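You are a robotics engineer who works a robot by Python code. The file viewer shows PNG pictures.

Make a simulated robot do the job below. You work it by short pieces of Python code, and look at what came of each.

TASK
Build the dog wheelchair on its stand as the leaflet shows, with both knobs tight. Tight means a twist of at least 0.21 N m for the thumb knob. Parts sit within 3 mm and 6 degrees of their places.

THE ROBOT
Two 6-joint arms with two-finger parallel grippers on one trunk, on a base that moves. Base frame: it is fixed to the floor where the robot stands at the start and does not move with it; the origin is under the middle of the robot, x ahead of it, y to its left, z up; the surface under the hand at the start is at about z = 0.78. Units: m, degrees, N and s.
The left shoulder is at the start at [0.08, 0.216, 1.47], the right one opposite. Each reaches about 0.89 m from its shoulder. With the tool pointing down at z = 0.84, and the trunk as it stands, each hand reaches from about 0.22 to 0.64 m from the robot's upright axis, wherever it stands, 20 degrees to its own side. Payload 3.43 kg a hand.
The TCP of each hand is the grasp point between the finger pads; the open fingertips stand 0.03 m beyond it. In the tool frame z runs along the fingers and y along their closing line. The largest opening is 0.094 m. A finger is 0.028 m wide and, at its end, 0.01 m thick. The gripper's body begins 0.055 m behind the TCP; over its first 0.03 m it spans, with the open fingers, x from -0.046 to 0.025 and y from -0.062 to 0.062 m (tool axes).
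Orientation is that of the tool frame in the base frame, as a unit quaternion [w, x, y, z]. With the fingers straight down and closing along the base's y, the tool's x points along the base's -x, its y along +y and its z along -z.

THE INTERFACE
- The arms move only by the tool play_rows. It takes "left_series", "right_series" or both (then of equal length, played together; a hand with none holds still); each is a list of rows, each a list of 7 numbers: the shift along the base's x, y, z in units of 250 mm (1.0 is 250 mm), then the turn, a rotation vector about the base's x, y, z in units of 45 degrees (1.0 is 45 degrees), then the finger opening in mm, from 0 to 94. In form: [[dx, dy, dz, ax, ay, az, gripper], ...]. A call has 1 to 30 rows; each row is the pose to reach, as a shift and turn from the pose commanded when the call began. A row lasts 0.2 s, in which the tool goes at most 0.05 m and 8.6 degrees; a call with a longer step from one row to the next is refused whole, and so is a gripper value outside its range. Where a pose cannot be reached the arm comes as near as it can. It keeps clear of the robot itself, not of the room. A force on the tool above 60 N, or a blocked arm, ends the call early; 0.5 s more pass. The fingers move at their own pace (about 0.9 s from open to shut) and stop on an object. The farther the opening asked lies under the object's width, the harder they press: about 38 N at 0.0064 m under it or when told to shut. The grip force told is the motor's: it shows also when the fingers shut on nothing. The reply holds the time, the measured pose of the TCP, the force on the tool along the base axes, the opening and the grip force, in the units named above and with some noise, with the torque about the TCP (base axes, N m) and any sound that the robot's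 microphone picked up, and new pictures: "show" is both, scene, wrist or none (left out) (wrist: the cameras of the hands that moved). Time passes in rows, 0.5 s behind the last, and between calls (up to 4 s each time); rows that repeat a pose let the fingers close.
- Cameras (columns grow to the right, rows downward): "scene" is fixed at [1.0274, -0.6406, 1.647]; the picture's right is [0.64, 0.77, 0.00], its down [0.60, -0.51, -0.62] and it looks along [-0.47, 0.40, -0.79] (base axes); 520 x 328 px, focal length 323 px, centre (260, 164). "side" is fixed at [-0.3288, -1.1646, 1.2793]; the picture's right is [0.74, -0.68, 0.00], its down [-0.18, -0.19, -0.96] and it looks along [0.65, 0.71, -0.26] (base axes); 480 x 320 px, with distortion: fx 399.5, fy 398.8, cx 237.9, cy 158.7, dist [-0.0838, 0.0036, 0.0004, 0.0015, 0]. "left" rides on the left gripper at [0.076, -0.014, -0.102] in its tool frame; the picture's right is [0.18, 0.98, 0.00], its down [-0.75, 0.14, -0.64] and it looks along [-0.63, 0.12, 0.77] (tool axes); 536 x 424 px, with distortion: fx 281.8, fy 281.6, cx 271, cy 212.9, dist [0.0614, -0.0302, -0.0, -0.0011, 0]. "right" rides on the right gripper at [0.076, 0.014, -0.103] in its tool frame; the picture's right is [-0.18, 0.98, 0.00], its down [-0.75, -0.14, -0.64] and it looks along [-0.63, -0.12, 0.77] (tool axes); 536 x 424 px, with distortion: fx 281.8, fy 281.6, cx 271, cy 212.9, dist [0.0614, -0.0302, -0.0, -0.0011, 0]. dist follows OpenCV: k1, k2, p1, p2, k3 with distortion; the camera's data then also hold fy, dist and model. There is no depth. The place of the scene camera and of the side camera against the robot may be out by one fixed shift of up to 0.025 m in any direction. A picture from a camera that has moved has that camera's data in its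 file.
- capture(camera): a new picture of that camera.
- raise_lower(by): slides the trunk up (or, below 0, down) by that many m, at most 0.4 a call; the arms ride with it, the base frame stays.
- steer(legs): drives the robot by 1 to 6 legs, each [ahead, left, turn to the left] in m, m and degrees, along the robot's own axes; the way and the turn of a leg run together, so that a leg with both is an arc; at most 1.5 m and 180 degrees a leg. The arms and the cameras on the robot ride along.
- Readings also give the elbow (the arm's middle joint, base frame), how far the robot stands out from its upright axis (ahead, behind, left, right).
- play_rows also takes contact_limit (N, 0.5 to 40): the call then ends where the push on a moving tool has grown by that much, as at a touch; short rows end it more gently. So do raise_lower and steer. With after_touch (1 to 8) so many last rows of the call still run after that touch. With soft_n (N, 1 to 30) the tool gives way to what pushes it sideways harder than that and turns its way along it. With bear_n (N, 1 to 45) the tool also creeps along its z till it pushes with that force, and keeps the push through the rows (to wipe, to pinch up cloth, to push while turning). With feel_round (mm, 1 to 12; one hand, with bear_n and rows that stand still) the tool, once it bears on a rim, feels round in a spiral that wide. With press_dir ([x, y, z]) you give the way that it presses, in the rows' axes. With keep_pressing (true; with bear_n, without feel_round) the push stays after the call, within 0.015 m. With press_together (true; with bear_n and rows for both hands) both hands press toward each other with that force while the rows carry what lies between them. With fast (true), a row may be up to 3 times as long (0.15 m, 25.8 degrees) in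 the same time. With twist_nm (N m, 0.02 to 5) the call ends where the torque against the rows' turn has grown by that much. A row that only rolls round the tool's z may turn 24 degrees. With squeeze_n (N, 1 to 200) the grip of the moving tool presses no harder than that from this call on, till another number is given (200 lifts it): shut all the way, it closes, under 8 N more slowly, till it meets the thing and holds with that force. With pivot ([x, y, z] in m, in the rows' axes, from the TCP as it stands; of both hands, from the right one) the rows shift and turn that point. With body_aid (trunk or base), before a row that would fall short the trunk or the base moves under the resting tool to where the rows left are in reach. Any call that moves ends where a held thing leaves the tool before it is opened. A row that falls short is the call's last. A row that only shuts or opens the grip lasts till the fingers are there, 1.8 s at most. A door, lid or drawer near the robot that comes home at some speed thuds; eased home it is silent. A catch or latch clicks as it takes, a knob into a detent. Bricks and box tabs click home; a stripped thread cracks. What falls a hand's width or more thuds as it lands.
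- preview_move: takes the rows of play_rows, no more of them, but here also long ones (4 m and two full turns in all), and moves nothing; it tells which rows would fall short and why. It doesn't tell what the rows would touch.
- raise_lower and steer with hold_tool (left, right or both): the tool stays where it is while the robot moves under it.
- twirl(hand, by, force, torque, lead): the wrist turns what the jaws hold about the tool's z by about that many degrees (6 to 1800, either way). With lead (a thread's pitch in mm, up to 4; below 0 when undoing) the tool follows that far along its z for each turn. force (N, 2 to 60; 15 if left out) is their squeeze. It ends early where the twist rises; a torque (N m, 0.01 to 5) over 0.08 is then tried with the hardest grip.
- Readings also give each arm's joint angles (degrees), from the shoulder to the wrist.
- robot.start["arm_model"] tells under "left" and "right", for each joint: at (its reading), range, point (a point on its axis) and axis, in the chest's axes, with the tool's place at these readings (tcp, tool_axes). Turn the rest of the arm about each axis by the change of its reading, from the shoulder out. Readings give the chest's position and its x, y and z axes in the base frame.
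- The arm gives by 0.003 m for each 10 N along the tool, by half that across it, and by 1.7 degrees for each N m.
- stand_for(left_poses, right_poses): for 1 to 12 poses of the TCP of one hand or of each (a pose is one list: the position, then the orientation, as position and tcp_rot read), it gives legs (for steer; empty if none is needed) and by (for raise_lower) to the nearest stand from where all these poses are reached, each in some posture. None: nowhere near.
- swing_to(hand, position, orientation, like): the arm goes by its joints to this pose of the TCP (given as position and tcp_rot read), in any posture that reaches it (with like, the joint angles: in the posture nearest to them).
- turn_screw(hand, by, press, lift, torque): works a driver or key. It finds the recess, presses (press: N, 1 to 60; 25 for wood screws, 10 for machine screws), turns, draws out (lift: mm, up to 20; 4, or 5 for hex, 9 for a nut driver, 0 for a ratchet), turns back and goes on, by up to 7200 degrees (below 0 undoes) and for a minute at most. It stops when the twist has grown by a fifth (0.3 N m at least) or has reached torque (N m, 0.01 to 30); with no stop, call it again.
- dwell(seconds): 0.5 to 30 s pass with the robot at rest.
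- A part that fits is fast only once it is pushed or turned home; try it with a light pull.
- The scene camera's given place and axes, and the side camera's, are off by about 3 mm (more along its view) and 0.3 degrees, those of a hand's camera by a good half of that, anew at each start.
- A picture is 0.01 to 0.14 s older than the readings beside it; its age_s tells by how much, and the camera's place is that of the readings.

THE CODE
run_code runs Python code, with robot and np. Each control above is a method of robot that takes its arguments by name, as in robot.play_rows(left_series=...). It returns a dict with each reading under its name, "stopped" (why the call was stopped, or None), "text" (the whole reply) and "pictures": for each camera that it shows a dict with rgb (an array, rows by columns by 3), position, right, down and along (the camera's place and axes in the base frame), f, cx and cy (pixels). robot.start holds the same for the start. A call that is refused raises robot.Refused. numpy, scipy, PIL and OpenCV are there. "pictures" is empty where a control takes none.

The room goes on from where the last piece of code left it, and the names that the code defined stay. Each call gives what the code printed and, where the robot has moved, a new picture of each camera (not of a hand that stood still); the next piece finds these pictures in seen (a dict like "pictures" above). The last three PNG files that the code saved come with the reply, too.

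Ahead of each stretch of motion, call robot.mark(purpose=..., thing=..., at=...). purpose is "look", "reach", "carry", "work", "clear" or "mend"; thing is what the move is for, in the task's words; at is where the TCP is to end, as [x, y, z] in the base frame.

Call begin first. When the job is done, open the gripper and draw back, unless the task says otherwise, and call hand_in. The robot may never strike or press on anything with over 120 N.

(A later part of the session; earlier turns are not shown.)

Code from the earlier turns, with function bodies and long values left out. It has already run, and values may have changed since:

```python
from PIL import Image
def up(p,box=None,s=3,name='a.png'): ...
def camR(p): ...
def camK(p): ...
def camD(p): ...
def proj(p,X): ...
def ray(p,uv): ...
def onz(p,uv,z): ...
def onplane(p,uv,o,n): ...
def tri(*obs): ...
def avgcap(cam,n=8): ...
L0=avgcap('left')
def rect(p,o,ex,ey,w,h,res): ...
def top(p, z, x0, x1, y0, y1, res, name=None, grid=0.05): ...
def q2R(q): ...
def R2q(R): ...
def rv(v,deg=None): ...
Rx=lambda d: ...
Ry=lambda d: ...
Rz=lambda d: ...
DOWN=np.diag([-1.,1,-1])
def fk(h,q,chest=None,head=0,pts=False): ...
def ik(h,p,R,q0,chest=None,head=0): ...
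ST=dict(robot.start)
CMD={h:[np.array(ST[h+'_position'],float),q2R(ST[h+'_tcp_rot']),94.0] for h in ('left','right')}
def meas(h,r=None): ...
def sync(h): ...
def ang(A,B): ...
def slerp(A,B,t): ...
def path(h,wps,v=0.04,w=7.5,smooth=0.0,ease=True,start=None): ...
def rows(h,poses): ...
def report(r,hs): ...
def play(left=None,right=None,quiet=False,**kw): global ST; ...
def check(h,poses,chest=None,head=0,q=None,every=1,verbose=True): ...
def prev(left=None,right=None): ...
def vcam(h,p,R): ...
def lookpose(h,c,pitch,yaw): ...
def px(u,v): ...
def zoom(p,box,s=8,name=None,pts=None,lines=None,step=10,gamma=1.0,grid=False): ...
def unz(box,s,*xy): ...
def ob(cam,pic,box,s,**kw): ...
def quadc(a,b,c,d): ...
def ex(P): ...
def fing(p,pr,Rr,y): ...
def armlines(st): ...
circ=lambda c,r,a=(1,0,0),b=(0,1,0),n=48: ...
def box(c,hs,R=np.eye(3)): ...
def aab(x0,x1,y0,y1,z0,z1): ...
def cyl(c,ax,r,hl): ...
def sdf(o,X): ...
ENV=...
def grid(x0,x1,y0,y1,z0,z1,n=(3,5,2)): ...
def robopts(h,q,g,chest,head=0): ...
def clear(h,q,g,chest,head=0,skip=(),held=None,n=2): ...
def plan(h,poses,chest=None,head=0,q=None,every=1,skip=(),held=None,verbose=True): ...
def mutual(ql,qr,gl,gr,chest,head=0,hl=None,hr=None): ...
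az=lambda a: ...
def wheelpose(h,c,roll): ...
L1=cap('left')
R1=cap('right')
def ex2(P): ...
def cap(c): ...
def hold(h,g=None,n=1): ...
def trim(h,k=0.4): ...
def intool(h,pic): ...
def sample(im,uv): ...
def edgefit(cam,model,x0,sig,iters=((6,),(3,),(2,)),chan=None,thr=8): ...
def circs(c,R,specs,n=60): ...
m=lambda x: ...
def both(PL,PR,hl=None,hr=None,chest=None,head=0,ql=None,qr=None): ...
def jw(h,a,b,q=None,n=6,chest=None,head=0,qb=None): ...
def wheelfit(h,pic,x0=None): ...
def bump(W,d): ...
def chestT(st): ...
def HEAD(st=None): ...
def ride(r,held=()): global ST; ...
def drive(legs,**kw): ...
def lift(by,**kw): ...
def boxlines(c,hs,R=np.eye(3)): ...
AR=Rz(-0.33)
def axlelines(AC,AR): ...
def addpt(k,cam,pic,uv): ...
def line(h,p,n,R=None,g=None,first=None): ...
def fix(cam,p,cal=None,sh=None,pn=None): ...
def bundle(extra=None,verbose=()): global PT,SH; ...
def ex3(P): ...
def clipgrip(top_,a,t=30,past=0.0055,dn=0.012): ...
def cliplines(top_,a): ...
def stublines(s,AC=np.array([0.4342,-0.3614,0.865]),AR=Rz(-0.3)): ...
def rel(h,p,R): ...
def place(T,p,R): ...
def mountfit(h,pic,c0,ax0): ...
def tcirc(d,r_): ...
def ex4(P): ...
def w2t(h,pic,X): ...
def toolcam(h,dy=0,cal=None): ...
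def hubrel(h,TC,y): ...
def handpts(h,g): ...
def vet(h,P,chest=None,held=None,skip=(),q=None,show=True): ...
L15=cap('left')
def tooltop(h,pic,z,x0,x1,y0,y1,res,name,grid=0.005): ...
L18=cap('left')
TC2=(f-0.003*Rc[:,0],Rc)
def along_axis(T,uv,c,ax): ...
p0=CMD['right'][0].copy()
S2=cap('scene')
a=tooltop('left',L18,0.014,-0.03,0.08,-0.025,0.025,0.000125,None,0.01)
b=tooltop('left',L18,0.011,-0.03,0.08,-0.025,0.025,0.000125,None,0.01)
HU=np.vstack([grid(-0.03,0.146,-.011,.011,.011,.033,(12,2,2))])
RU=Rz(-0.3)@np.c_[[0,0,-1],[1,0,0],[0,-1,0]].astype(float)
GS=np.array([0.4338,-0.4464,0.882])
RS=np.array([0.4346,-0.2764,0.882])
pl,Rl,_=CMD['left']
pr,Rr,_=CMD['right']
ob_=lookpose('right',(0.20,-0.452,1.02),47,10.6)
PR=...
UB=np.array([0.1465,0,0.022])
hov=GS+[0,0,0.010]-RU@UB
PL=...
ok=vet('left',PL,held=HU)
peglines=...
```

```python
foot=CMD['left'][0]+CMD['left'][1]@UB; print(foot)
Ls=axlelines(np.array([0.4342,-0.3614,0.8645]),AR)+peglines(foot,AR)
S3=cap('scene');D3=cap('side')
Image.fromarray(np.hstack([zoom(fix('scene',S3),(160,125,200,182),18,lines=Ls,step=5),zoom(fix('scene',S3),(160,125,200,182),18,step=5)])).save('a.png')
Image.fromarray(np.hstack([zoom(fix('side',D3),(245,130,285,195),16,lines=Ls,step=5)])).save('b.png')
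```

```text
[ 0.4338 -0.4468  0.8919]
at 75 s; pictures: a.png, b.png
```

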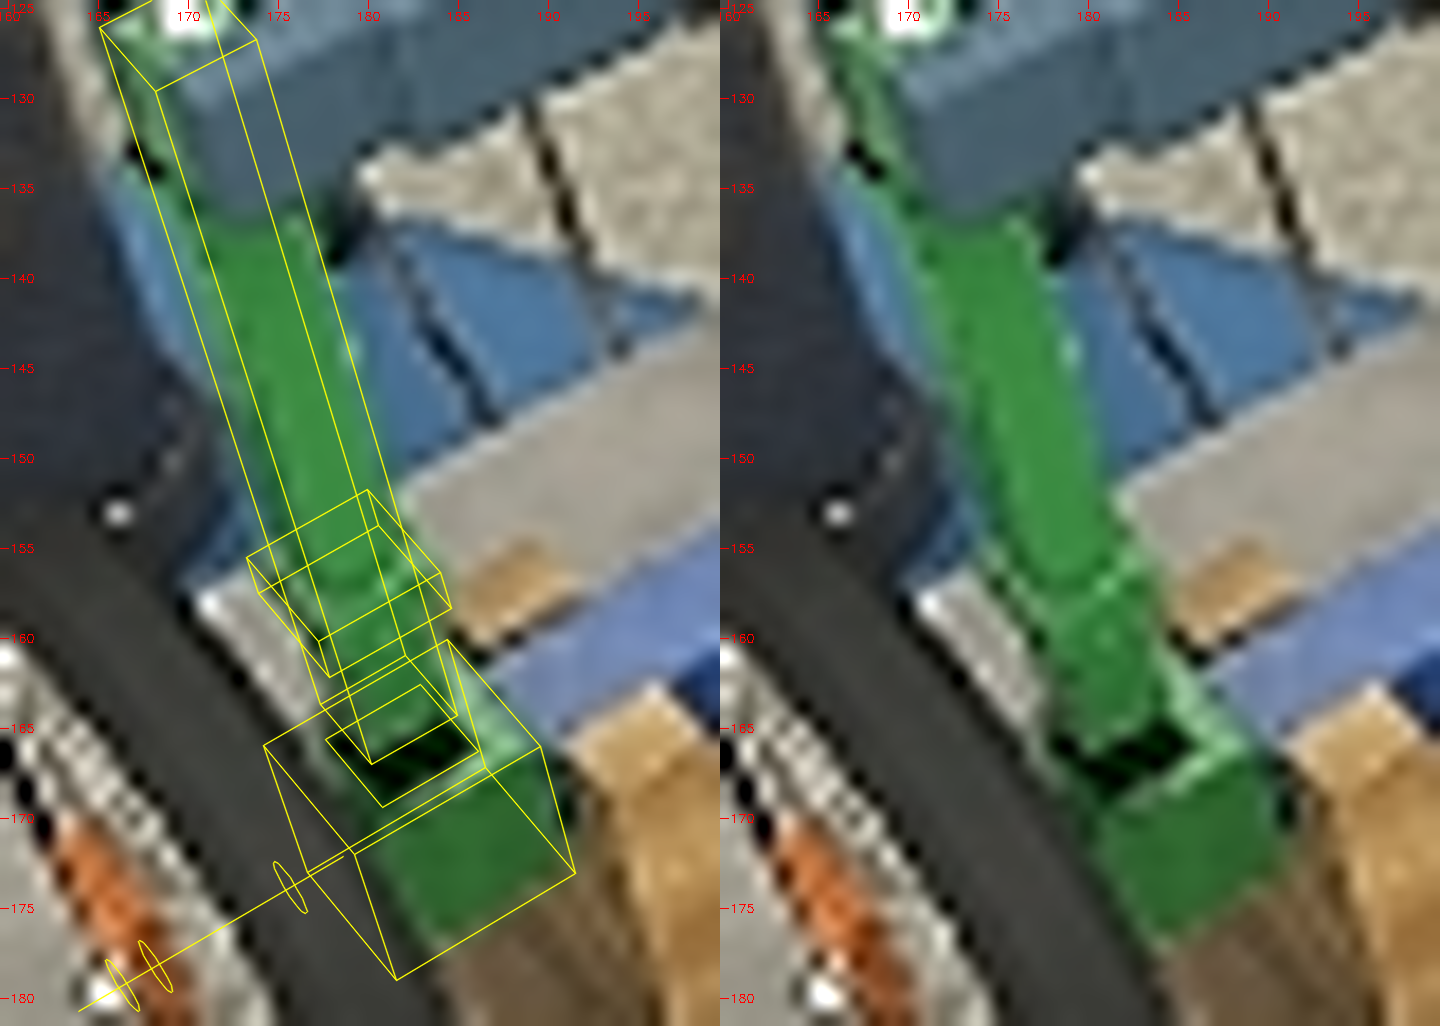

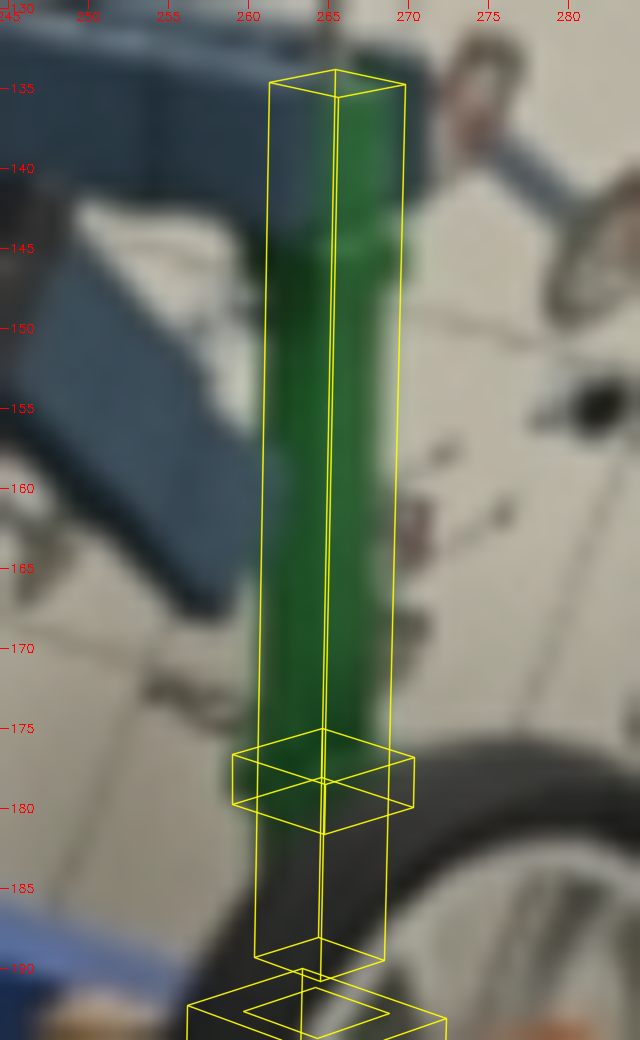

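```python
p0=CMD['left'][0].copy(); R_=CMD['left'][1].copy(); d=np.array([0.0004,-0.0011,0])
rowsL=[(p0+d+[0,0,-z],R_,0) for z in np.r_[0.003,0.006,0.008,0.010,0.012,0.015,0.019,0.023,0.027,0.031,0.034,0.036,0.038,0.040]]
r=play(left=rowsL,contact_limit=6)
R16=cap('right')
zoom(fix('right',R16),(235,30,320,130),9,'a.png',gamma=0.7); print(p0-meas('left')[0])
```

```text
left p [ 0.4342 -0.4241  1.0003] err [-0.3  1.7  1.9] ang 0.3 F [0.4, -0.5, 3.6] T [0.07, 0.01, -0.01] w 0.015 gf 37.8 q [-10.1, 14.9, 0.0, 80.8, 89.1, -80.9, -84.2]
t 78.4 chest [-0.0839, -0.3606, 1.3461] stopped: None ["left joints allow a turn about the tool's z of: [80.0, -250.0]", 'heard: snap']
[-0.0001 -0.0006  0.0381]
at 78 s; pictures: scene, left, side, a.png
```

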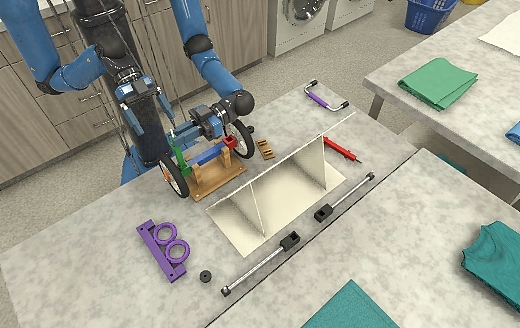

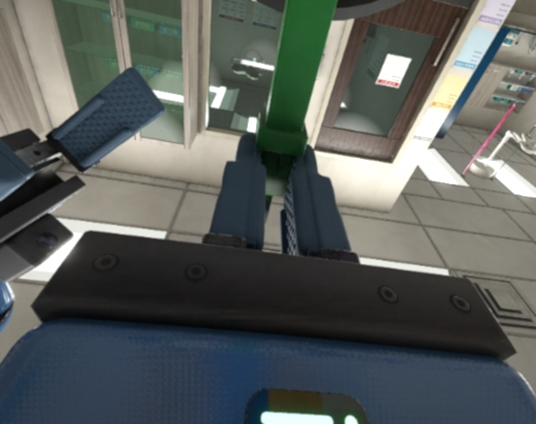

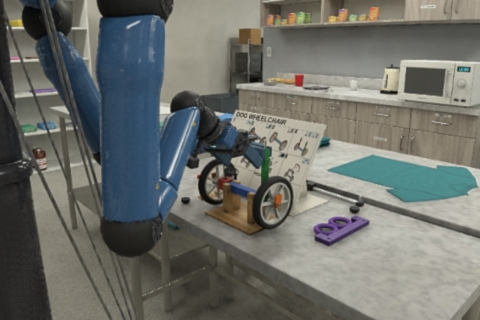

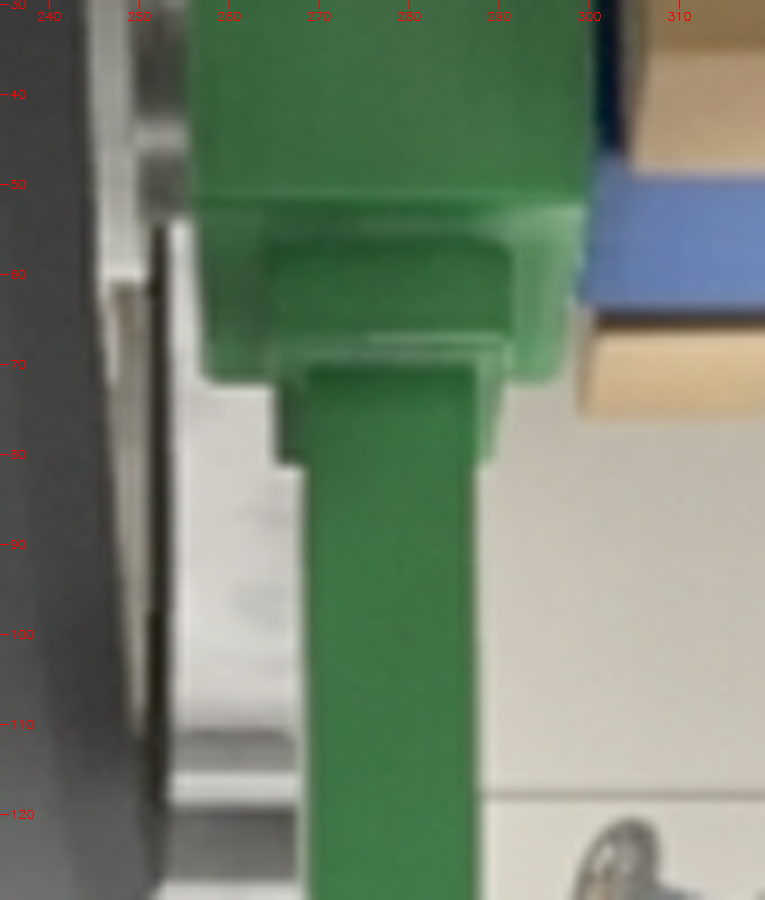

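```python
ENV['upG']=aab(0.423,0.445,-0.4575,-0.4355,0.88,1.009); ENV['studG']=cyl([0.434,-0.4465,1.02],[0,0,1],0.003,0.014)
pl,Rl,_=CMD['left']
Rp=Rz(-0.4)@Ry(-15)@DOWN
tip=np.array([0.5835-0.016,-0.28,0.85]); pp=tip-Rp@[-0.014,0,0.03]
PL=path('left',[(pl+[0,0.018,0.035],None,28),(pl+[0.01,0.06,0.075],slerp(Rl,Rp,0.12),34),([0.52,-0.31,1.03],slerp(Rl,Ry(-10)@Rp,0.65),70),(pp+[0,0,0.06],Rp,94),(pp,Rp,94)],v=0.035,smooth=1.0,start=[pl,Rl,28])
print(vet('left',PL)); both(PL,hold('right'))
print(vet('left',[(pp+[0.04,0,0],Rp,94)],skip=('leaflet','strut1','strut2'),q=[10,30,0,60,0,-90,0]))
```

```text
left rows 19 ikerr 0.0 j6 -96 dq 10 q [-15.  27.  75.  -4. -88.  14.] 3:upG/fi 9:wheelL/bo 35:wheelL/bo 49:wheelL/bo 54:wheelL/bo 59:wheelL/bo 64:upG/fi 70:upG/fi 76:wheelL/bo 81:wheelL/bo 84:wheelL/bo 79:leafle/fi 69:leafle/fi 59:wheelL/fi 50:wheelL/fi 42:wheelL/fi 34:wheelL/fi 20:leafle/fi 13:leafle/fi
True
mutual (38, 'body', 'finger', 0) end (105, 'body', 'finger', 18)
left rows 1 ikerr 0.0 j6 -83 dq 24 q [-14.  34.  63.  -4. -83.  14.] 25:wheelL/bo
True
at 78 s; pictures: none, as the robot has not moved
```

```python
robot.mark(purpose='clear',thing='green upright',at=(pl+[0,0.018,0.035]).tolist())
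r=play(left=hold('left',28))
robot.mark(purpose='reach',thing='leaflet, to make room for the rails',at=(pp+[0.016,0,0]).tolist())
r=play(left=PL); trim('left')
S4=cap('scene'); L20=cap('left')
robot.mark(purpose='work',thing='leaflet, to make room for the rails',at=(pp+[0.036,0,0]).tolist())
r=play(left=line('left',pp+[0.036,0,0],10),contact_limit=6)
S5=cap('scene')
Image.fromarray(np.hstack([zoom(p,(195,100,385,270),4,step=20) for p in (S4,S5)])).save('a.png')
```

```text
left p [ 0.4345 -0.4242  0.9999] err [-0.   1.6  1.5] ang 0.2 F [-0.8, 0.5, 0.0] T [0.0, 0.01, 0.01] w 0.028 gf 0.1 q [-10.1, 14.8, 0.0, 80.9, 89.1, -80.9, -84.2]
t 80.0 chest [-0.0832, -0.3592, 1.3467] stopped: None ["left joints allow a turn about the tool's z of: [80.0, -250.0]"]
left p [ 0.5452 -0.2807  0.8759] err [-1.  -0.8  0.5] ang 0.2 F [0.2, 0.4, 0.4] T [-0.04, 0.03, 0.0] w 0.0938 gf 0.0 q [-15.4, 27.1, 0.0, 75.4, -3.7, -88.0, 14.4]
t 84.3 chest [-0.0833, -0.3593, 1.3467] stopped: None ["left joints allow a turn about the tool's z of: [180.0, -150.0]"]
left p [ 0.5696 -0.2792  0.8751] err [-12.6   0.7  -0.3] ang 0.1 F [0.5, -0.3, -1.0] T [-0.02, -0.03, 0.03] w 0.0938 gf 0.0 q [-14.7, 31.2, 0.0, 68.7, -3.5, -85.4, 13.8]
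t 86.5 chest [-0.083, -0.3592, 1.3466] stopped: stopped in row 8 (left hand): the force on the tool changed by as much as was asked; the commanded pose now lies on the row's line, as far along as the tool got ["left joints allow a turn about the tool's z of: [180.0, -150.0]", "stopped in row 8 (left hand): the force on the tool changed by as much as was asked; the commanded pose now lies on the row's line, as far along as the tool got"]
at 86 s; pictures: scene, left, side, a.png
```

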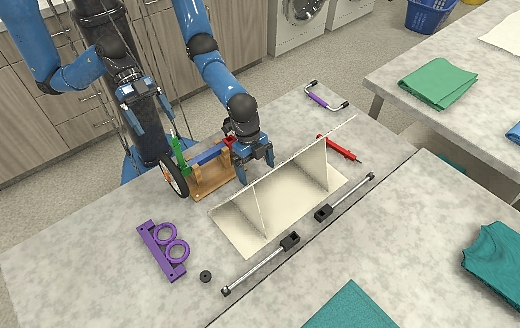

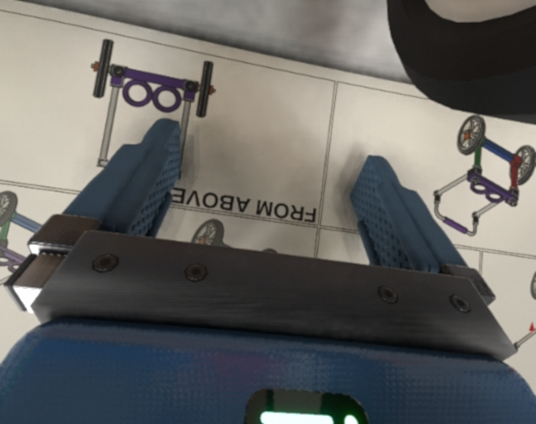

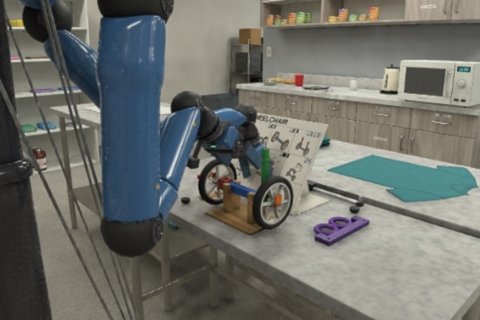

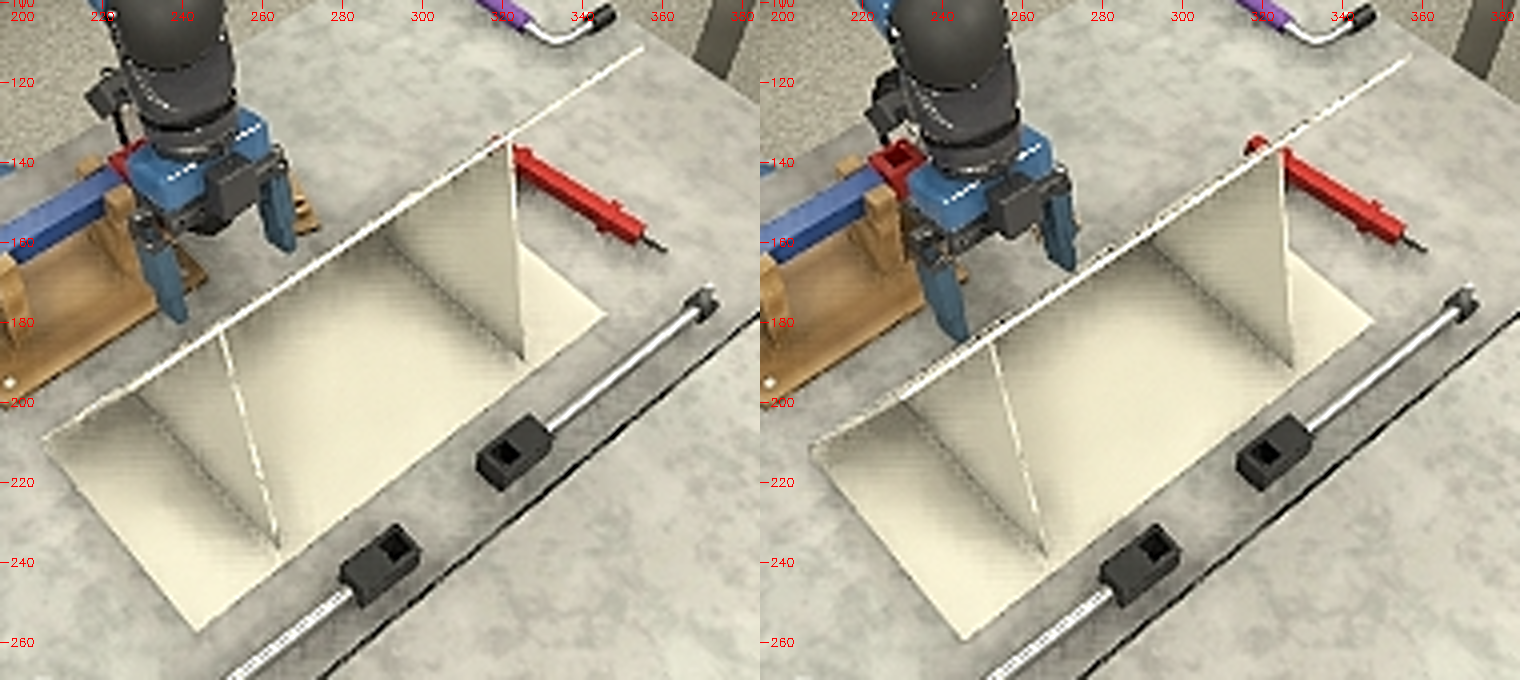

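```python
r=play(left=line('left',CMD['left'][0]+[0.0145,0,0],5),contact_limit=15)
S6=cap('scene')
Image.fromarray(np.vstack([top(fix('scene',p),0.782,0.70,0.83,-0.60,0.06,0.0004,grid=0.02) for p in (S4,S5,S6)])).save('a.png')
```

```text
left p [ 0.5851 -0.2791  0.877 ] err [1.  0.1 1.9] ang 0.5 F [-2.5, 0.5, 4.8] T [0.13, -0.04, 0.1] w 0.0938 gf 0.1 q [-14.5, 33.9, 0.0, 64.3, -3.7, -83.6, 13.8]
t 87.8 chest [-0.0849, -0.3602, 1.3466] stopped: None ["left joints allow a turn about the tool's z of: [180.0, -150.0]"]
at 88 s; pictures: scene, left, side, a.png
```

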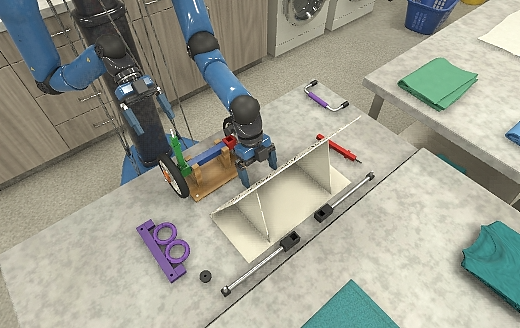

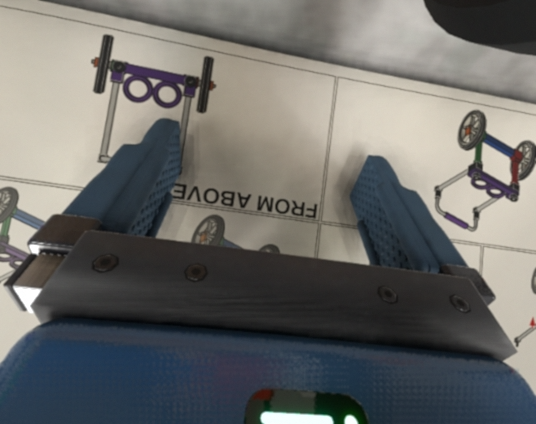

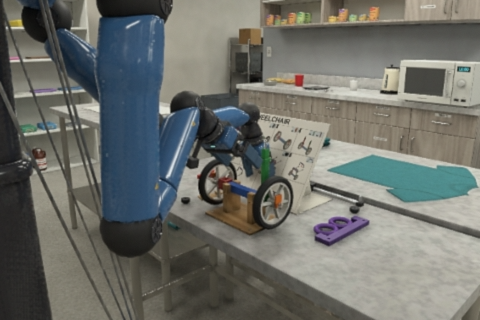

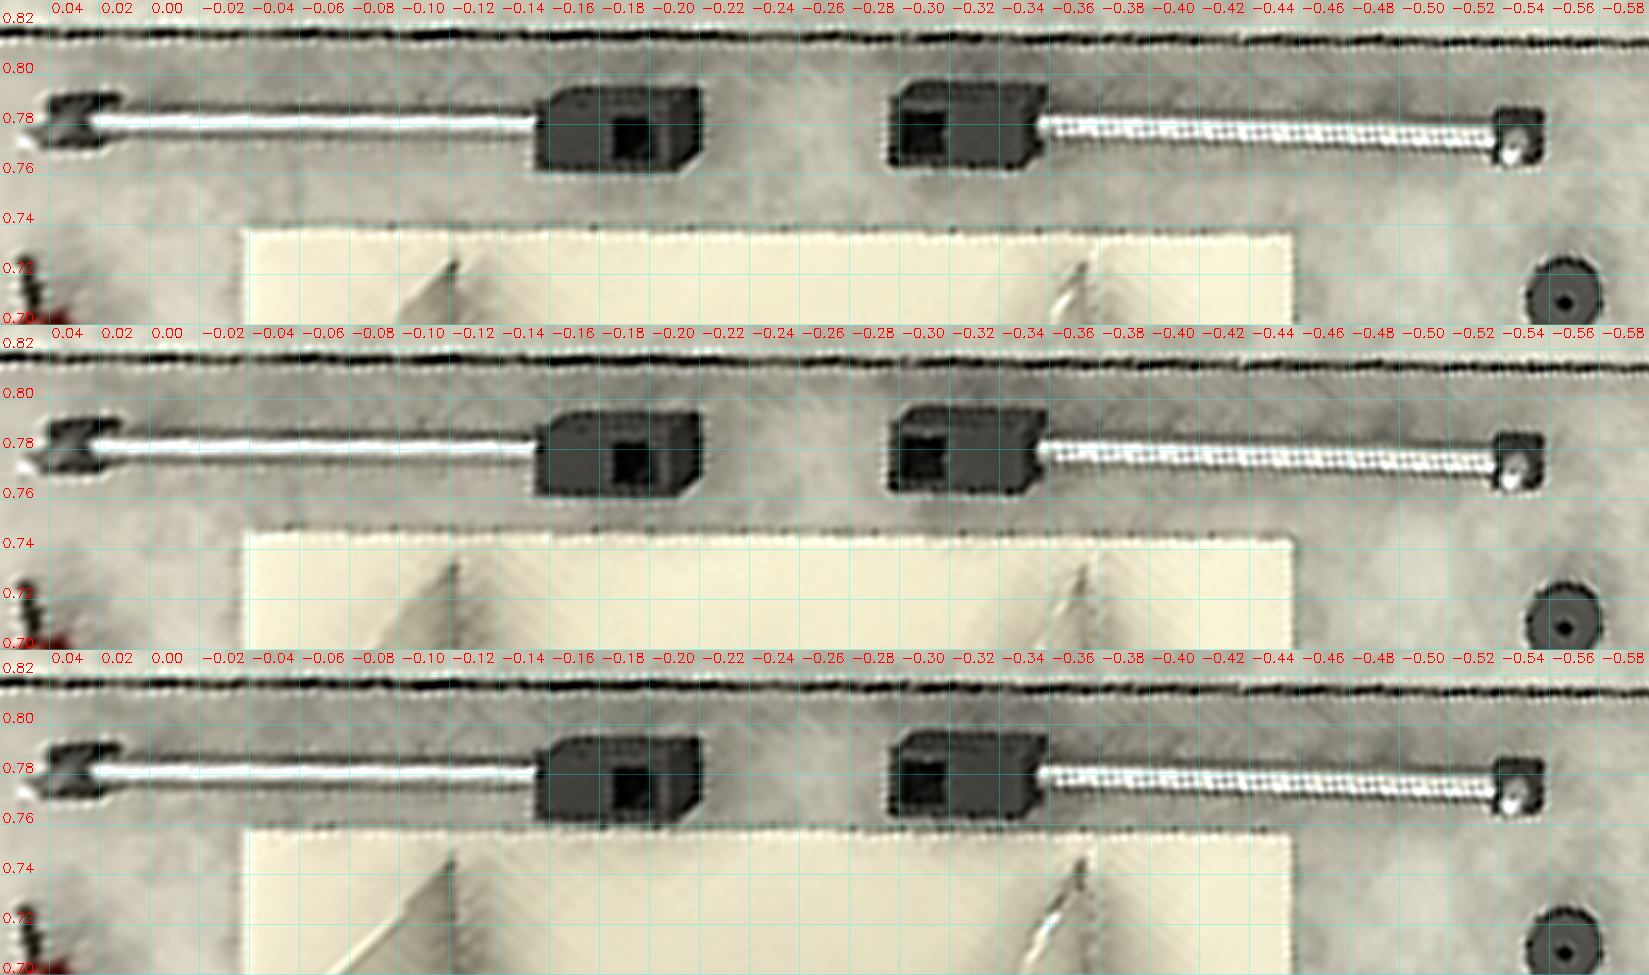

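```python
for k in('leaflet','strut1','strut2'): ENV[k]=('box',ENV[k][1]+[0.0205,0,0],*ENV[k][2:])
ENV['railL']=aab(0.766,0.796,-0.219,0.034,0.78,0.80); ENV['railR']=aab(0.764,0.797,-0.559,-0.303,0.78,0.80)
def endgrip(pin,a,t,camin=True):
    """pin: end block's centre, a: azimuth from block to pin, t: lean outward"""
    n=az(a); Z=np.array([0,0,1.]); s,c=np.sin(np.radians(t)),np.cos(np.radians(t))
    z=-s*n-c*Z; x=(c*n-s*Z)*(-1 if camin else 1); R=np.c_[x,np.cross(z,x),z]
    return np.array([pin[0],pin[1],0.7815+0.014*s])-0.03*z,R
ch2=np.array([0.11,-0.30,1.31])
RP=np.array([0.6807,0.0351,0.813])+0.0165*az(7.8); RR_=Rz(7.8)@DOWN
plan('left',[(RP+[0,0,0.07],RR_,26),(RP,RR_,26)],ch2,q=[-10,30,0,60,0,-90,0],skip=('red',))
plan('left',[(RS+[0,0,d]-RU@UB,RU,16) for d in (0.07,0.01,-0.028)],ch2,q=[0,0,0,100,85,-90,-70])
for cam in (True,False):
    gL=endgrip(PT['pin'],89.2,6,cam); gR=endgrip(PT['pinR'],-91.4,0,cam)
    plan('left',[(gL[0]+[0,0,d],gL[1],32) for d in (0,0.07,0.15)],ch2,q=[-10,50,0,30,0,-70,90 if cam else -90],skip=('railL','table'))
    plan('right',[(gR[0]+[0,0,d],gR[1],32) for d in (0,0.07,0.15)],ch2,q=[0,50,0,30,0,-70,-90 if cam else 90],skip=('railR','table'))
```

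```text
l 0 [0.697 0.037 0.883] [  13   30   81    0 -110   -6]  [(7, 'leaflet', 'body'), (73, 'table', 'finger')]
l 1 [0.697 0.037 0.813] [ 13  28  71   0 -99  -6]  [(3, 'table', 'finger'), (27, 'leaflet', 'fore')]
l 0 [ 0.435 -0.254  1.098] [  8 -11 136  95 -97 -55]  [(91, 'wheelL', 'body'), (123, 'clipL', 'body')]
l 1 [ 0.435 -0.254  1.038] [  8 -15 128  93 -98 -67]  [(70, 'wheelL', 'body'), (77, 'clipL', 'body')]
l 2 [ 0.435 -0.254  1.   ] [  8 -17 122  92 -98 -74]  [(47, 'wheelL', 'body'), (61, 'stubL', 'body')]
l 0 [0.784 0.026 0.813] [ 13  50  30   6 -82  76]  [(6, 'far', 'finger'), (18, 'red', 'finger')]
l 1 [0.784 0.026 0.883] [ 13  47  50   6 -98  77]  [(30, 'leaflet', 'fore'), (56, 'far', 'finger')]
l 2 [0.784 0.026 0.963] [  13   49   60    6 -110   79]  [(44, 'leaflet', 'body'), (131, 'strut1', 'body')]
r 0 [ 0.778 -0.547  0.812] [   8   62    2 -164   68 -103] ERR 47 [(-1, 'far', 'finger'), (25, 'knob2', 'finger')]
r 1 [ 0.778 -0.547  0.882] [   8   68    2 -164   79 -101] ERR 58 [(41, 'far', 'finger'), (64, 'knob2', 'finger')]
r 2 [ 0.778 -0.547  0.962] [   8   75    2 -164   90  -99] ERR 69 [(95, 'leaflet', 'body'), (121, 'far', 'finger')]
l 0 [0.784 0.026 0.813] [  12   50   30    6  -82 -104]  [(6, 'far', 'finger'), (18, 'red', 'finger')]
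l 1 [0.784 0.026 0.883] [  12   47   50    6  -98 -103]  [(30, 'leaflet', 'fore'), (56, 'far', 'finger')]
l 2 [0.784 0.026 0.963] [  12   49   60    6 -110 -101]  [(31, 'leaflet', 'body'), (121, 'strut1', 'body')]
r 0 [ 0.778 -0.547  0.812] [  3  43  44   0 -87 -92]  [(11, 'far', 'finger'), (19, 'knob2', 'finger')]
r 1 [ 0.778 -0.547  0.882] [   3   42   58    0 -100  -92]  [(35, 'studG', 'upper'), (38, 'upG', 'upper')]
r 2 [ 0.778 -0.547  0.962] [   3   45   68    0 -112  -92]  [(45, 'leaflet', 'body'), (45, 'studG', 'upper')]
at 88 s; pictures: none, as the robot has not moved
```

```python
D=ch2-np.array(ST['chest position']); print(D)
gR=endgrip(PT['pinR'],-91.4,0,False)
pl,Rl,_=CMD['left']; pr,Rr,_=CMD['right']
eL=(np.array([0.697,0.085,0.90])-D,RR_,26); eR=(np.array([0.74,-0.56,0.92])-D,gR[1],28)
PL=path('left',[(pl+[-0.02,0,0.02],None),([0.55,-0.24,0.985],Ry(-22)@DOWN,70),([0.53,-0.10,0.975],Ry(-15)@DOWN,45),eL],v=0.04,smooth=1.2)
PR=path('right',[([0.34,-0.56,1.02],slerp(Rr,gR[1],0.15),80),([0.45,-0.62,1.0],slerp(Rr,gR[1],0.55),50),eR],v=0.04,smooth=1.2)
ok=vet('left',PL) & vet('right',PR); both(PL,PR)
ql=ik('left',*eL[:2],[-20,20,0,80,0,-100,20],np.array(ST['chest position']),HEAD())[0]; qr=ik('right',*eR[:2],[0,30,0,60,0,-100,-90],np.array(ST['chest position']),HEAD())[0]
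for t in np.linspace(0,1,6):
    c_=np.array(ST['chest position'])+t*D*[1,1,0]; print(clear('left',ql,26,c_),clear('right',qr,28,c_))
print(clear('left',ql,26,ch2),clear('right',qr,28,ch2))
```

```text
[ 0.1949  0.0602 -0.0366]
left rows 12 ikerr 0.0 j6 -111 dq 9 q [  18.   33.   79.   -0. -111.  -11.] 17:leafle/fi 41:leafle/fi 57:wheelL/fi 61:wheelL/fi 60:wheelL/fi 61:wheelL/fi 82:wheelL/fi 94:leafle/fi 96:leafle/fi 98:leafle/fi 103:leafle/fi 108:leafle/fi
right rows 14 ikerr 0.0 j6 -115 dq 14 q [   5.   36.   76.    0. -112.  -93.] 70:upG/fi 69:upG/fi 72:wheelR/fi 71:wheelR/fi 68:wheelR/fi 71:wheelR/fi 81:wheelR/fi 90:wheelR/fi 96:wheelR/fi 99:wheelR/fi 103:wheelR/fi 108:wheelR/fi 113:wheelR/fi 116:wheelR/fi
mutual (136, 'fore', 'finger', 0) end (321, 'upper', 'upper', 13)
[(106, 'leaflet', 'finger'), (109, 'red', 'finger')] [(118, 'wheelR', 'finger'), (131, 'upG', 'body')]
[(81, 'leaflet', 'finger'), (106, 'red', 'finger')] [(116, 'upG', 'fore'), (117, 'studG', 'fore')]
[(61, 'leaflet', 'body'), (106, 'red', 'finger')] [(98, 'studG', 'fore'), (99, 'leaflet', 'body')]
[(43, 'leaflet', 'body'), (106, 'red', 'finger')] [(83, 'studG', 'fore'), (84, 'leaflet', 'body')]
[(45, 'leaflet', 'body'), (106, 'red', 'finger')] [(60, 'studG', 'upper'), (62, 'upG', 'upper')]
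[(52, 'leaflet', 'body'), (106, 'red', 'finger')] [(41, 'studG', 'upper'), (48, 'upG', 'upper')]
[(52, 'leaflet', 'body'), (70, 'red', 'finger')] [(29, 'upG', 'upper'), (32, 'studG', 'upper')]
at 88 s; pictures: none, as the robot has not moved
```

```python
assert ok
robot.mark(purpose='reach',thing='red upright and right rail',at=RP.tolist())
r=play(left=PL,right=PR)
for h in CMD: trim(h)
r=drive([[0.195,0.06,0]])
```

```text
left p [0.5029 0.0252 0.9372] err [0.8 0.4 0.6] ang 0.3 F [0.1, -0.1, 0.4] T [0.01, -0.01, 0.02] w 0.0257 gf 0.0 q [18.1, 32.4, 0.0, 78.9, -0.2, -111.4, -10.9]
right p [ 0.5454 -0.6193  0.9565] err [ 0.3  0.9 -0.1] ang 0.4 F [0.4, 0.9, 0.1] T [0.04, 0.01, 0.0] w 0.0277 gf 0.0 q [4.9, 35.8, 0.0, 76.7, -0.3, -112.7, -93.3]
t 91.6 chest [-0.0829, -0.3582, 1.3465] stopped: None ["left joints allow a turn about the tool's z of: [160.0, -180.0]", "right joints allow a turn about the tool's z of: [260.0, -70.0]"]
left p [0.6977 0.0851 0.9359] err [0.5 1.1 0.1] ang 0.2 F [1.0, 0.7, 0.2] T [0.0, -0.01, -0.01] w 0.0257 gf 0.0 q [18.1, 32.4, 0.0, 79.0, -0.2, -111.5, -10.9]
right p [ 0.7398 -0.5591  0.956 ] err [0.2 1.7 0.3] ang 0.3 F [0.3, -0.8, 0.7] T [-0.01, 0.01, 0.02] w 0.0277 gf 0.1 q [4.9, 35.8, 0.0, 76.6, -0.3, -112.7, -93.3]
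t 94.6 chest [0.1119, -0.2986, 1.346] stopped: None []
head 0.21198710723571298 [0.1121, -0.3006, 0.1]
at 95 s; pictures: scene, right, left, side
```

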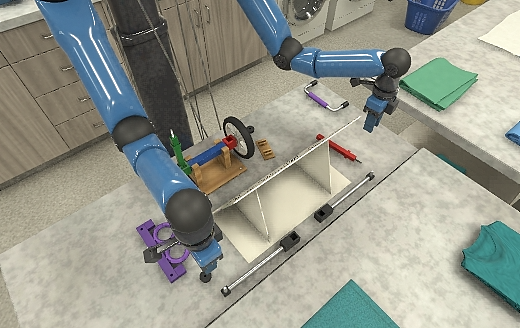

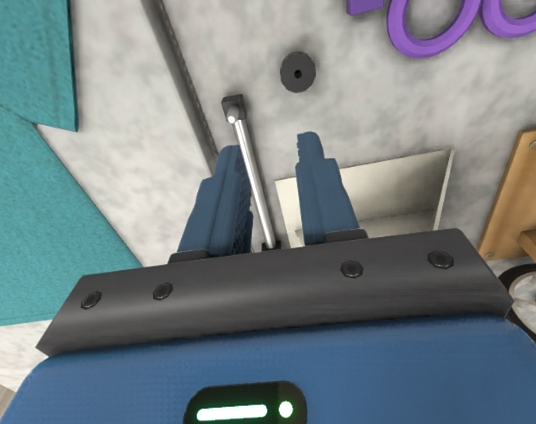

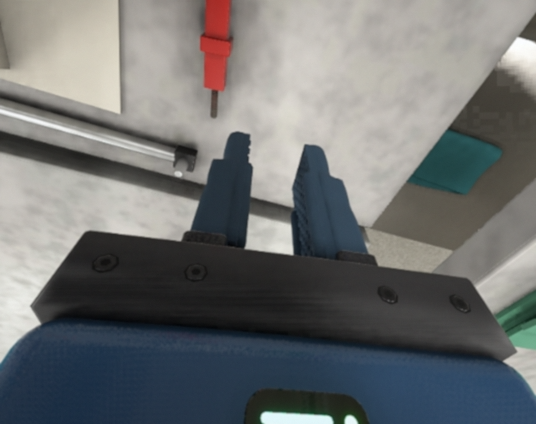

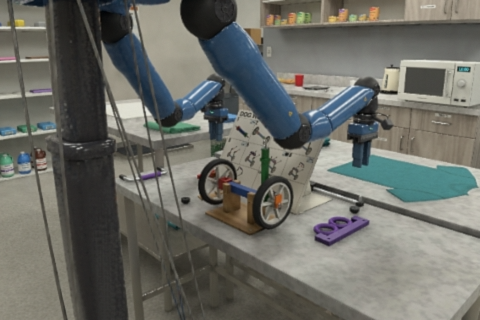

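```python
R17=seen['right'];L21=seen['left']
r=lift(-0.036)
gR=endgrip(PT['pinR'],-91.4,0,False)
PL=path('left',[(RP+[0,0.008,0.04],RR_,26)],v=0.022); PR=path('right',[(gR[0]+[0,0,0.045],gR[1],28)],v=0.025)
ok=vet('left',PL,skip=('red',))&vet('right',PR)
if ok:
    r=play(left=PL,right=PR)
    for h in CMD: trim(h)
    R18=cap('right');L22=cap('left')
    top(fix('left',L22),0.799,0.64,0.74,0.0,0.07,0.0001,'a.png',grid=0.01)
    Image.fromarray(np.hstack([top(fix('right',p),0.794,0.74,0.81,-0.58,-0.51,0.0001,grid=0.01) for p in (R17,R18)])).save('b.png')
```

```text
left p [0.6972 0.085  0.9007] err [-0.1  1.6 -1.7] ang 0.1 F [-0.4, -0.8, -0.4] T [0.0, -0.02, -0.03] w 0.0257 gf 0.1 q [18.1, 32.4, 0.0, 79.0, -0.2, -111.5, -10.9]
right p [ 0.7384 -0.5597  0.9208] err [-1.1  1.5 -1.4] ang 0.1 F [-0.1, 0.6, 0.3] T [-0.03, 0.0, -0.02] w 0.0277 gf 0.0 q [4.9, 35.8, 0.0, 76.7, -0.3, -112.7, -93.3]
t 95.7 chest [0.1113, -0.2997, 1.3117] stopped: None []
head 0.20626391519006224 [0.1121, -0.3006, 0.1]
left rows 3 ikerr 0.0 j6 -109 dq 2 q [  14.   29.   76.   -0. -105.   -6.] 41:leafle/bo 28:leafle/bo 17:leafle/bo
right rows 5 ikerr 0.0 j6 -110 dq 6 q [  3.  41.  55.   0. -96. -92.] 28:upG/up 29:studG/up 30:studG/up 32:studG/up 26:railR/fi
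left p [0.697  0.0457 0.8515] err [-0.   0.4 -1.5] ang 0.3 F [-0.7, 0.5, 0.9] T [-0.01, -0.01, 0.0] w 0.0257 gf 0.0 q [14.1, 28.9, 0.0, 76.1, -0.1, -105.1, -6.9]
right p [ 0.7773 -0.5469  0.856 ] err [-0.6  0.1 -0.5] ang 0.2 F [-1.5, 0.2, 0.3] T [0.03, 0.01, -0.01] w 0.0277 gf 0.1 q [3.2, 41.6, 0.0, 54.4, -0.2, -96.3, -91.5]
t 97.2 chest [0.1113, -0.3001, 1.309] stopped: None ["left joints allow a turn about the tool's z of: [160.0, -170.0]", "right joints allow a turn about the tool's z of: [260.0, -80.0]"]
at 97 s; pictures: scene, right, left, side, a.png, b.png
```

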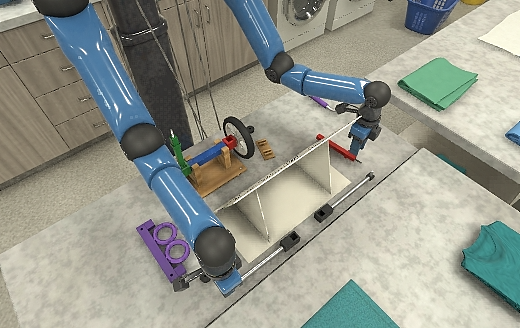

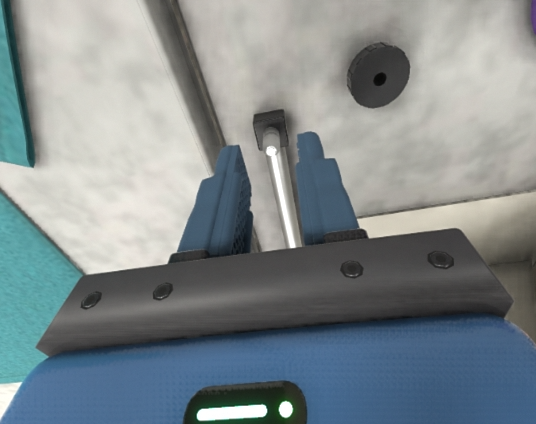

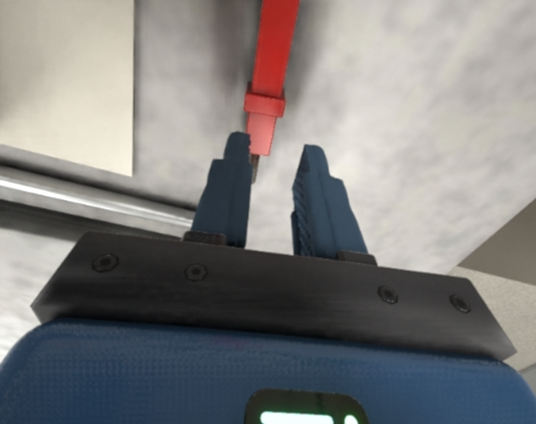

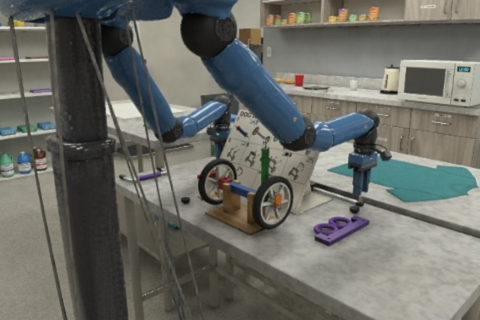

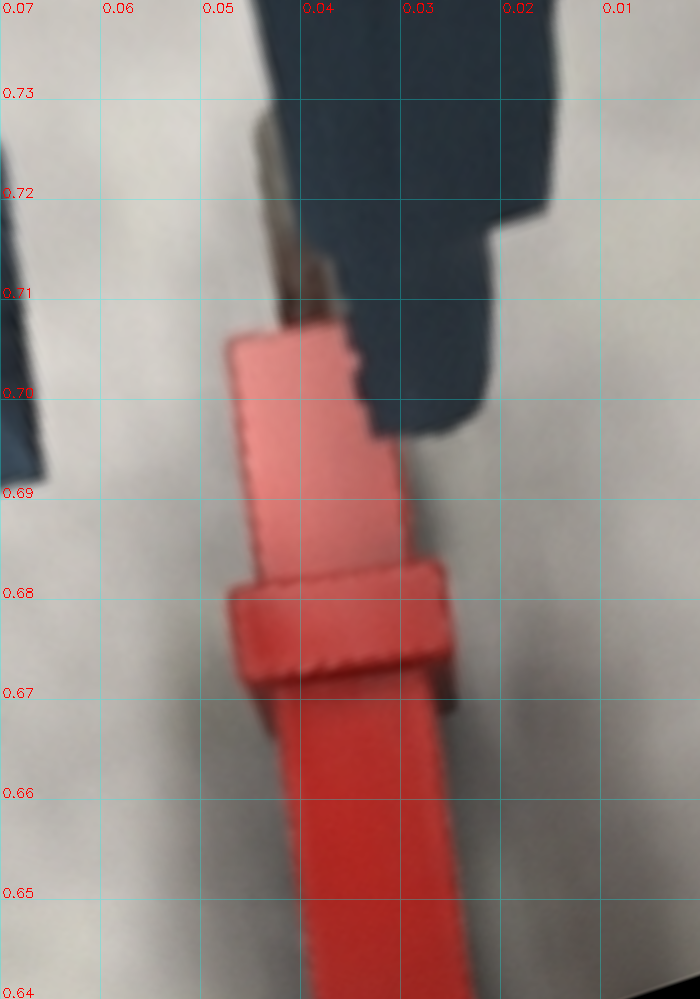

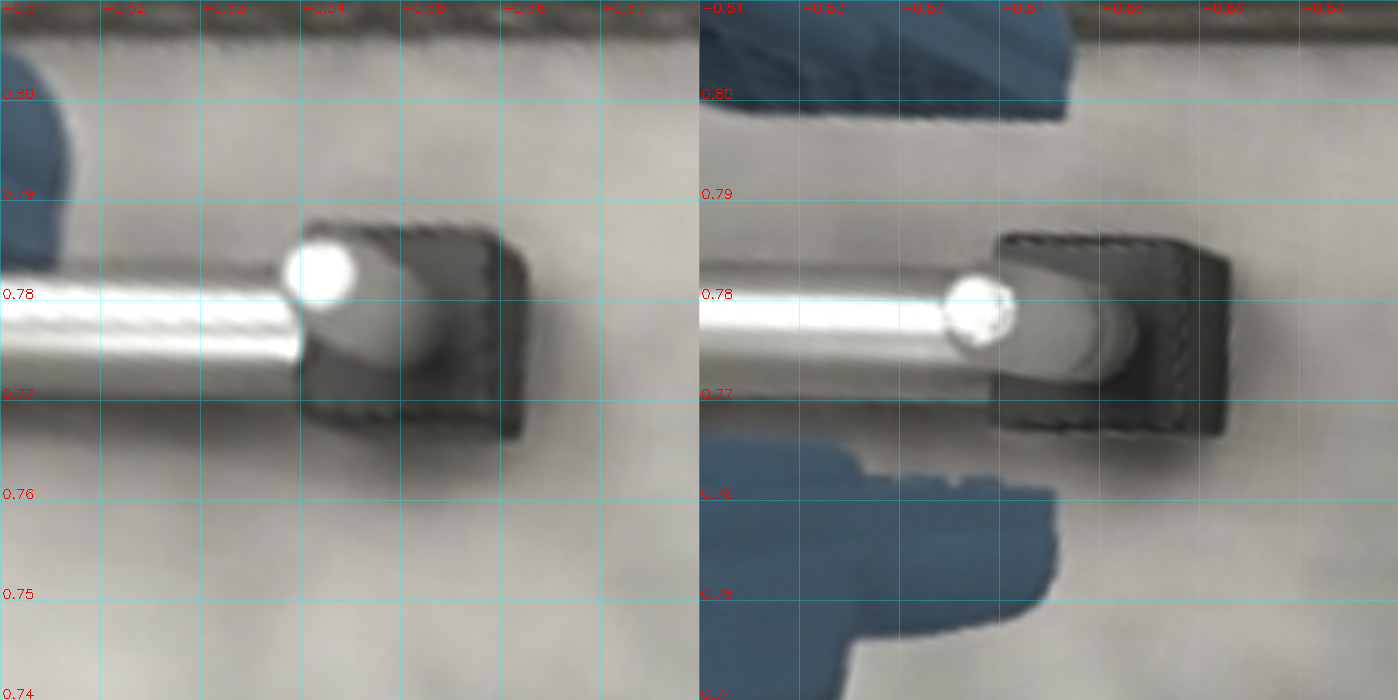

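```python
RP=np.array([0.6988,0.0386,0.8135]); gR=(np.array([0.7770,-0.5488,0.8125]),gR[1])
PL=line('left',RP+[0,0,0.023],3,RR_); PL+=[(RP+[0,0,d],RR_,26) for d in (0.018,0.013,0.008,0.004,0)]
PR=line('right',gR[0]+[0,0,0.025],3,gR[1]); PR+=[(gR[0]+[0,0,d],gR[1],28) for d in (0.02,0.015,0.01,0.005,0)]
r=play(left=PL,right=PR,contact_limit=4)
if not r['stopped']:
    for h in CMD: trim(h)
    r=play(left=hold('left',0),right=hold('right',0))
    for h in CMD: trim(h,0.3)
    R19=cap('right');L23=cap('left')
    a=tooltop('left',L23,0.014,-0.03,0.08,-0.025,0.025,0.000125,None,0.01); b=tooltop('left',L18,0.014,-0.03,0.08,-0.025,0.025,0.000125,None,0.01); c=tooltop('right',R19,0.018,-0.08,0.03,-0.025,0.025,0.000125,None,0.01)
    Image.fromarray(np.hstack([a,b,c[:a.shape[0]]])).save('a.png')
```

```text
left p [0.6992 0.0382 0.8135] err [ 0.4 -0.4  0. ] ang 0.4 F [0.3, 0.0, -0.8] T [0.01, 0.02, -0.01] w 0.0257 gf 0.0 q [13.2, 28.3, 0.0, 70.0, -0.1, -98.4, -6.0]
right p [ 0.7764 -0.55    0.8109] err [-0.6 -1.2 -1.6] ang 0.3 F [-0.1, -0.1, 0.1] T [0.01, 0.0, -0.05] w 0.0277 gf 0.1 q [3.6, 42.2, 0.0, 45.4, 0.2, -87.6, -91.9]
t 99.6 chest [0.1113, -0.3, 1.309] stopped: None ["left joints allow a turn about the tool's z of: [160.0, -170.0]", "right joints allow a turn about the tool's z of: [260.0, -80.0]"]
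left p [0.6988 0.0402 0.8109] err [-0.2  1.8 -2.6] ang 0.4 F [0.0, -0.1, 0.2] T [0.01, 0.01, 0.03] w 0.0151 gf 37.9 q [13.3, 28.2, 0.0, 70.1, -0.1, -98.4, -5.6]
right p [ 0.7763 -0.5496  0.8109] err [-0.5 -0.3 -1. ] ang 0.1 F [-0.1, 0.2, -0.2] T [0.02, 0.02, 0.0] w 0.0191 gf 38.1 q [3.6, 42.2, 0.0, 45.4, 0.2, -87.6, -91.9]
t 100.3 chest [0.1112, -0.3, 1.309] stopped: None ["left joints allow a turn about the tool's z of: [160.0, -170.0]", "right joints allow a turn about the tool's z of: [260.0, -80.0]"]
at 100 s; pictures: scene, right, left, side, a.png
```

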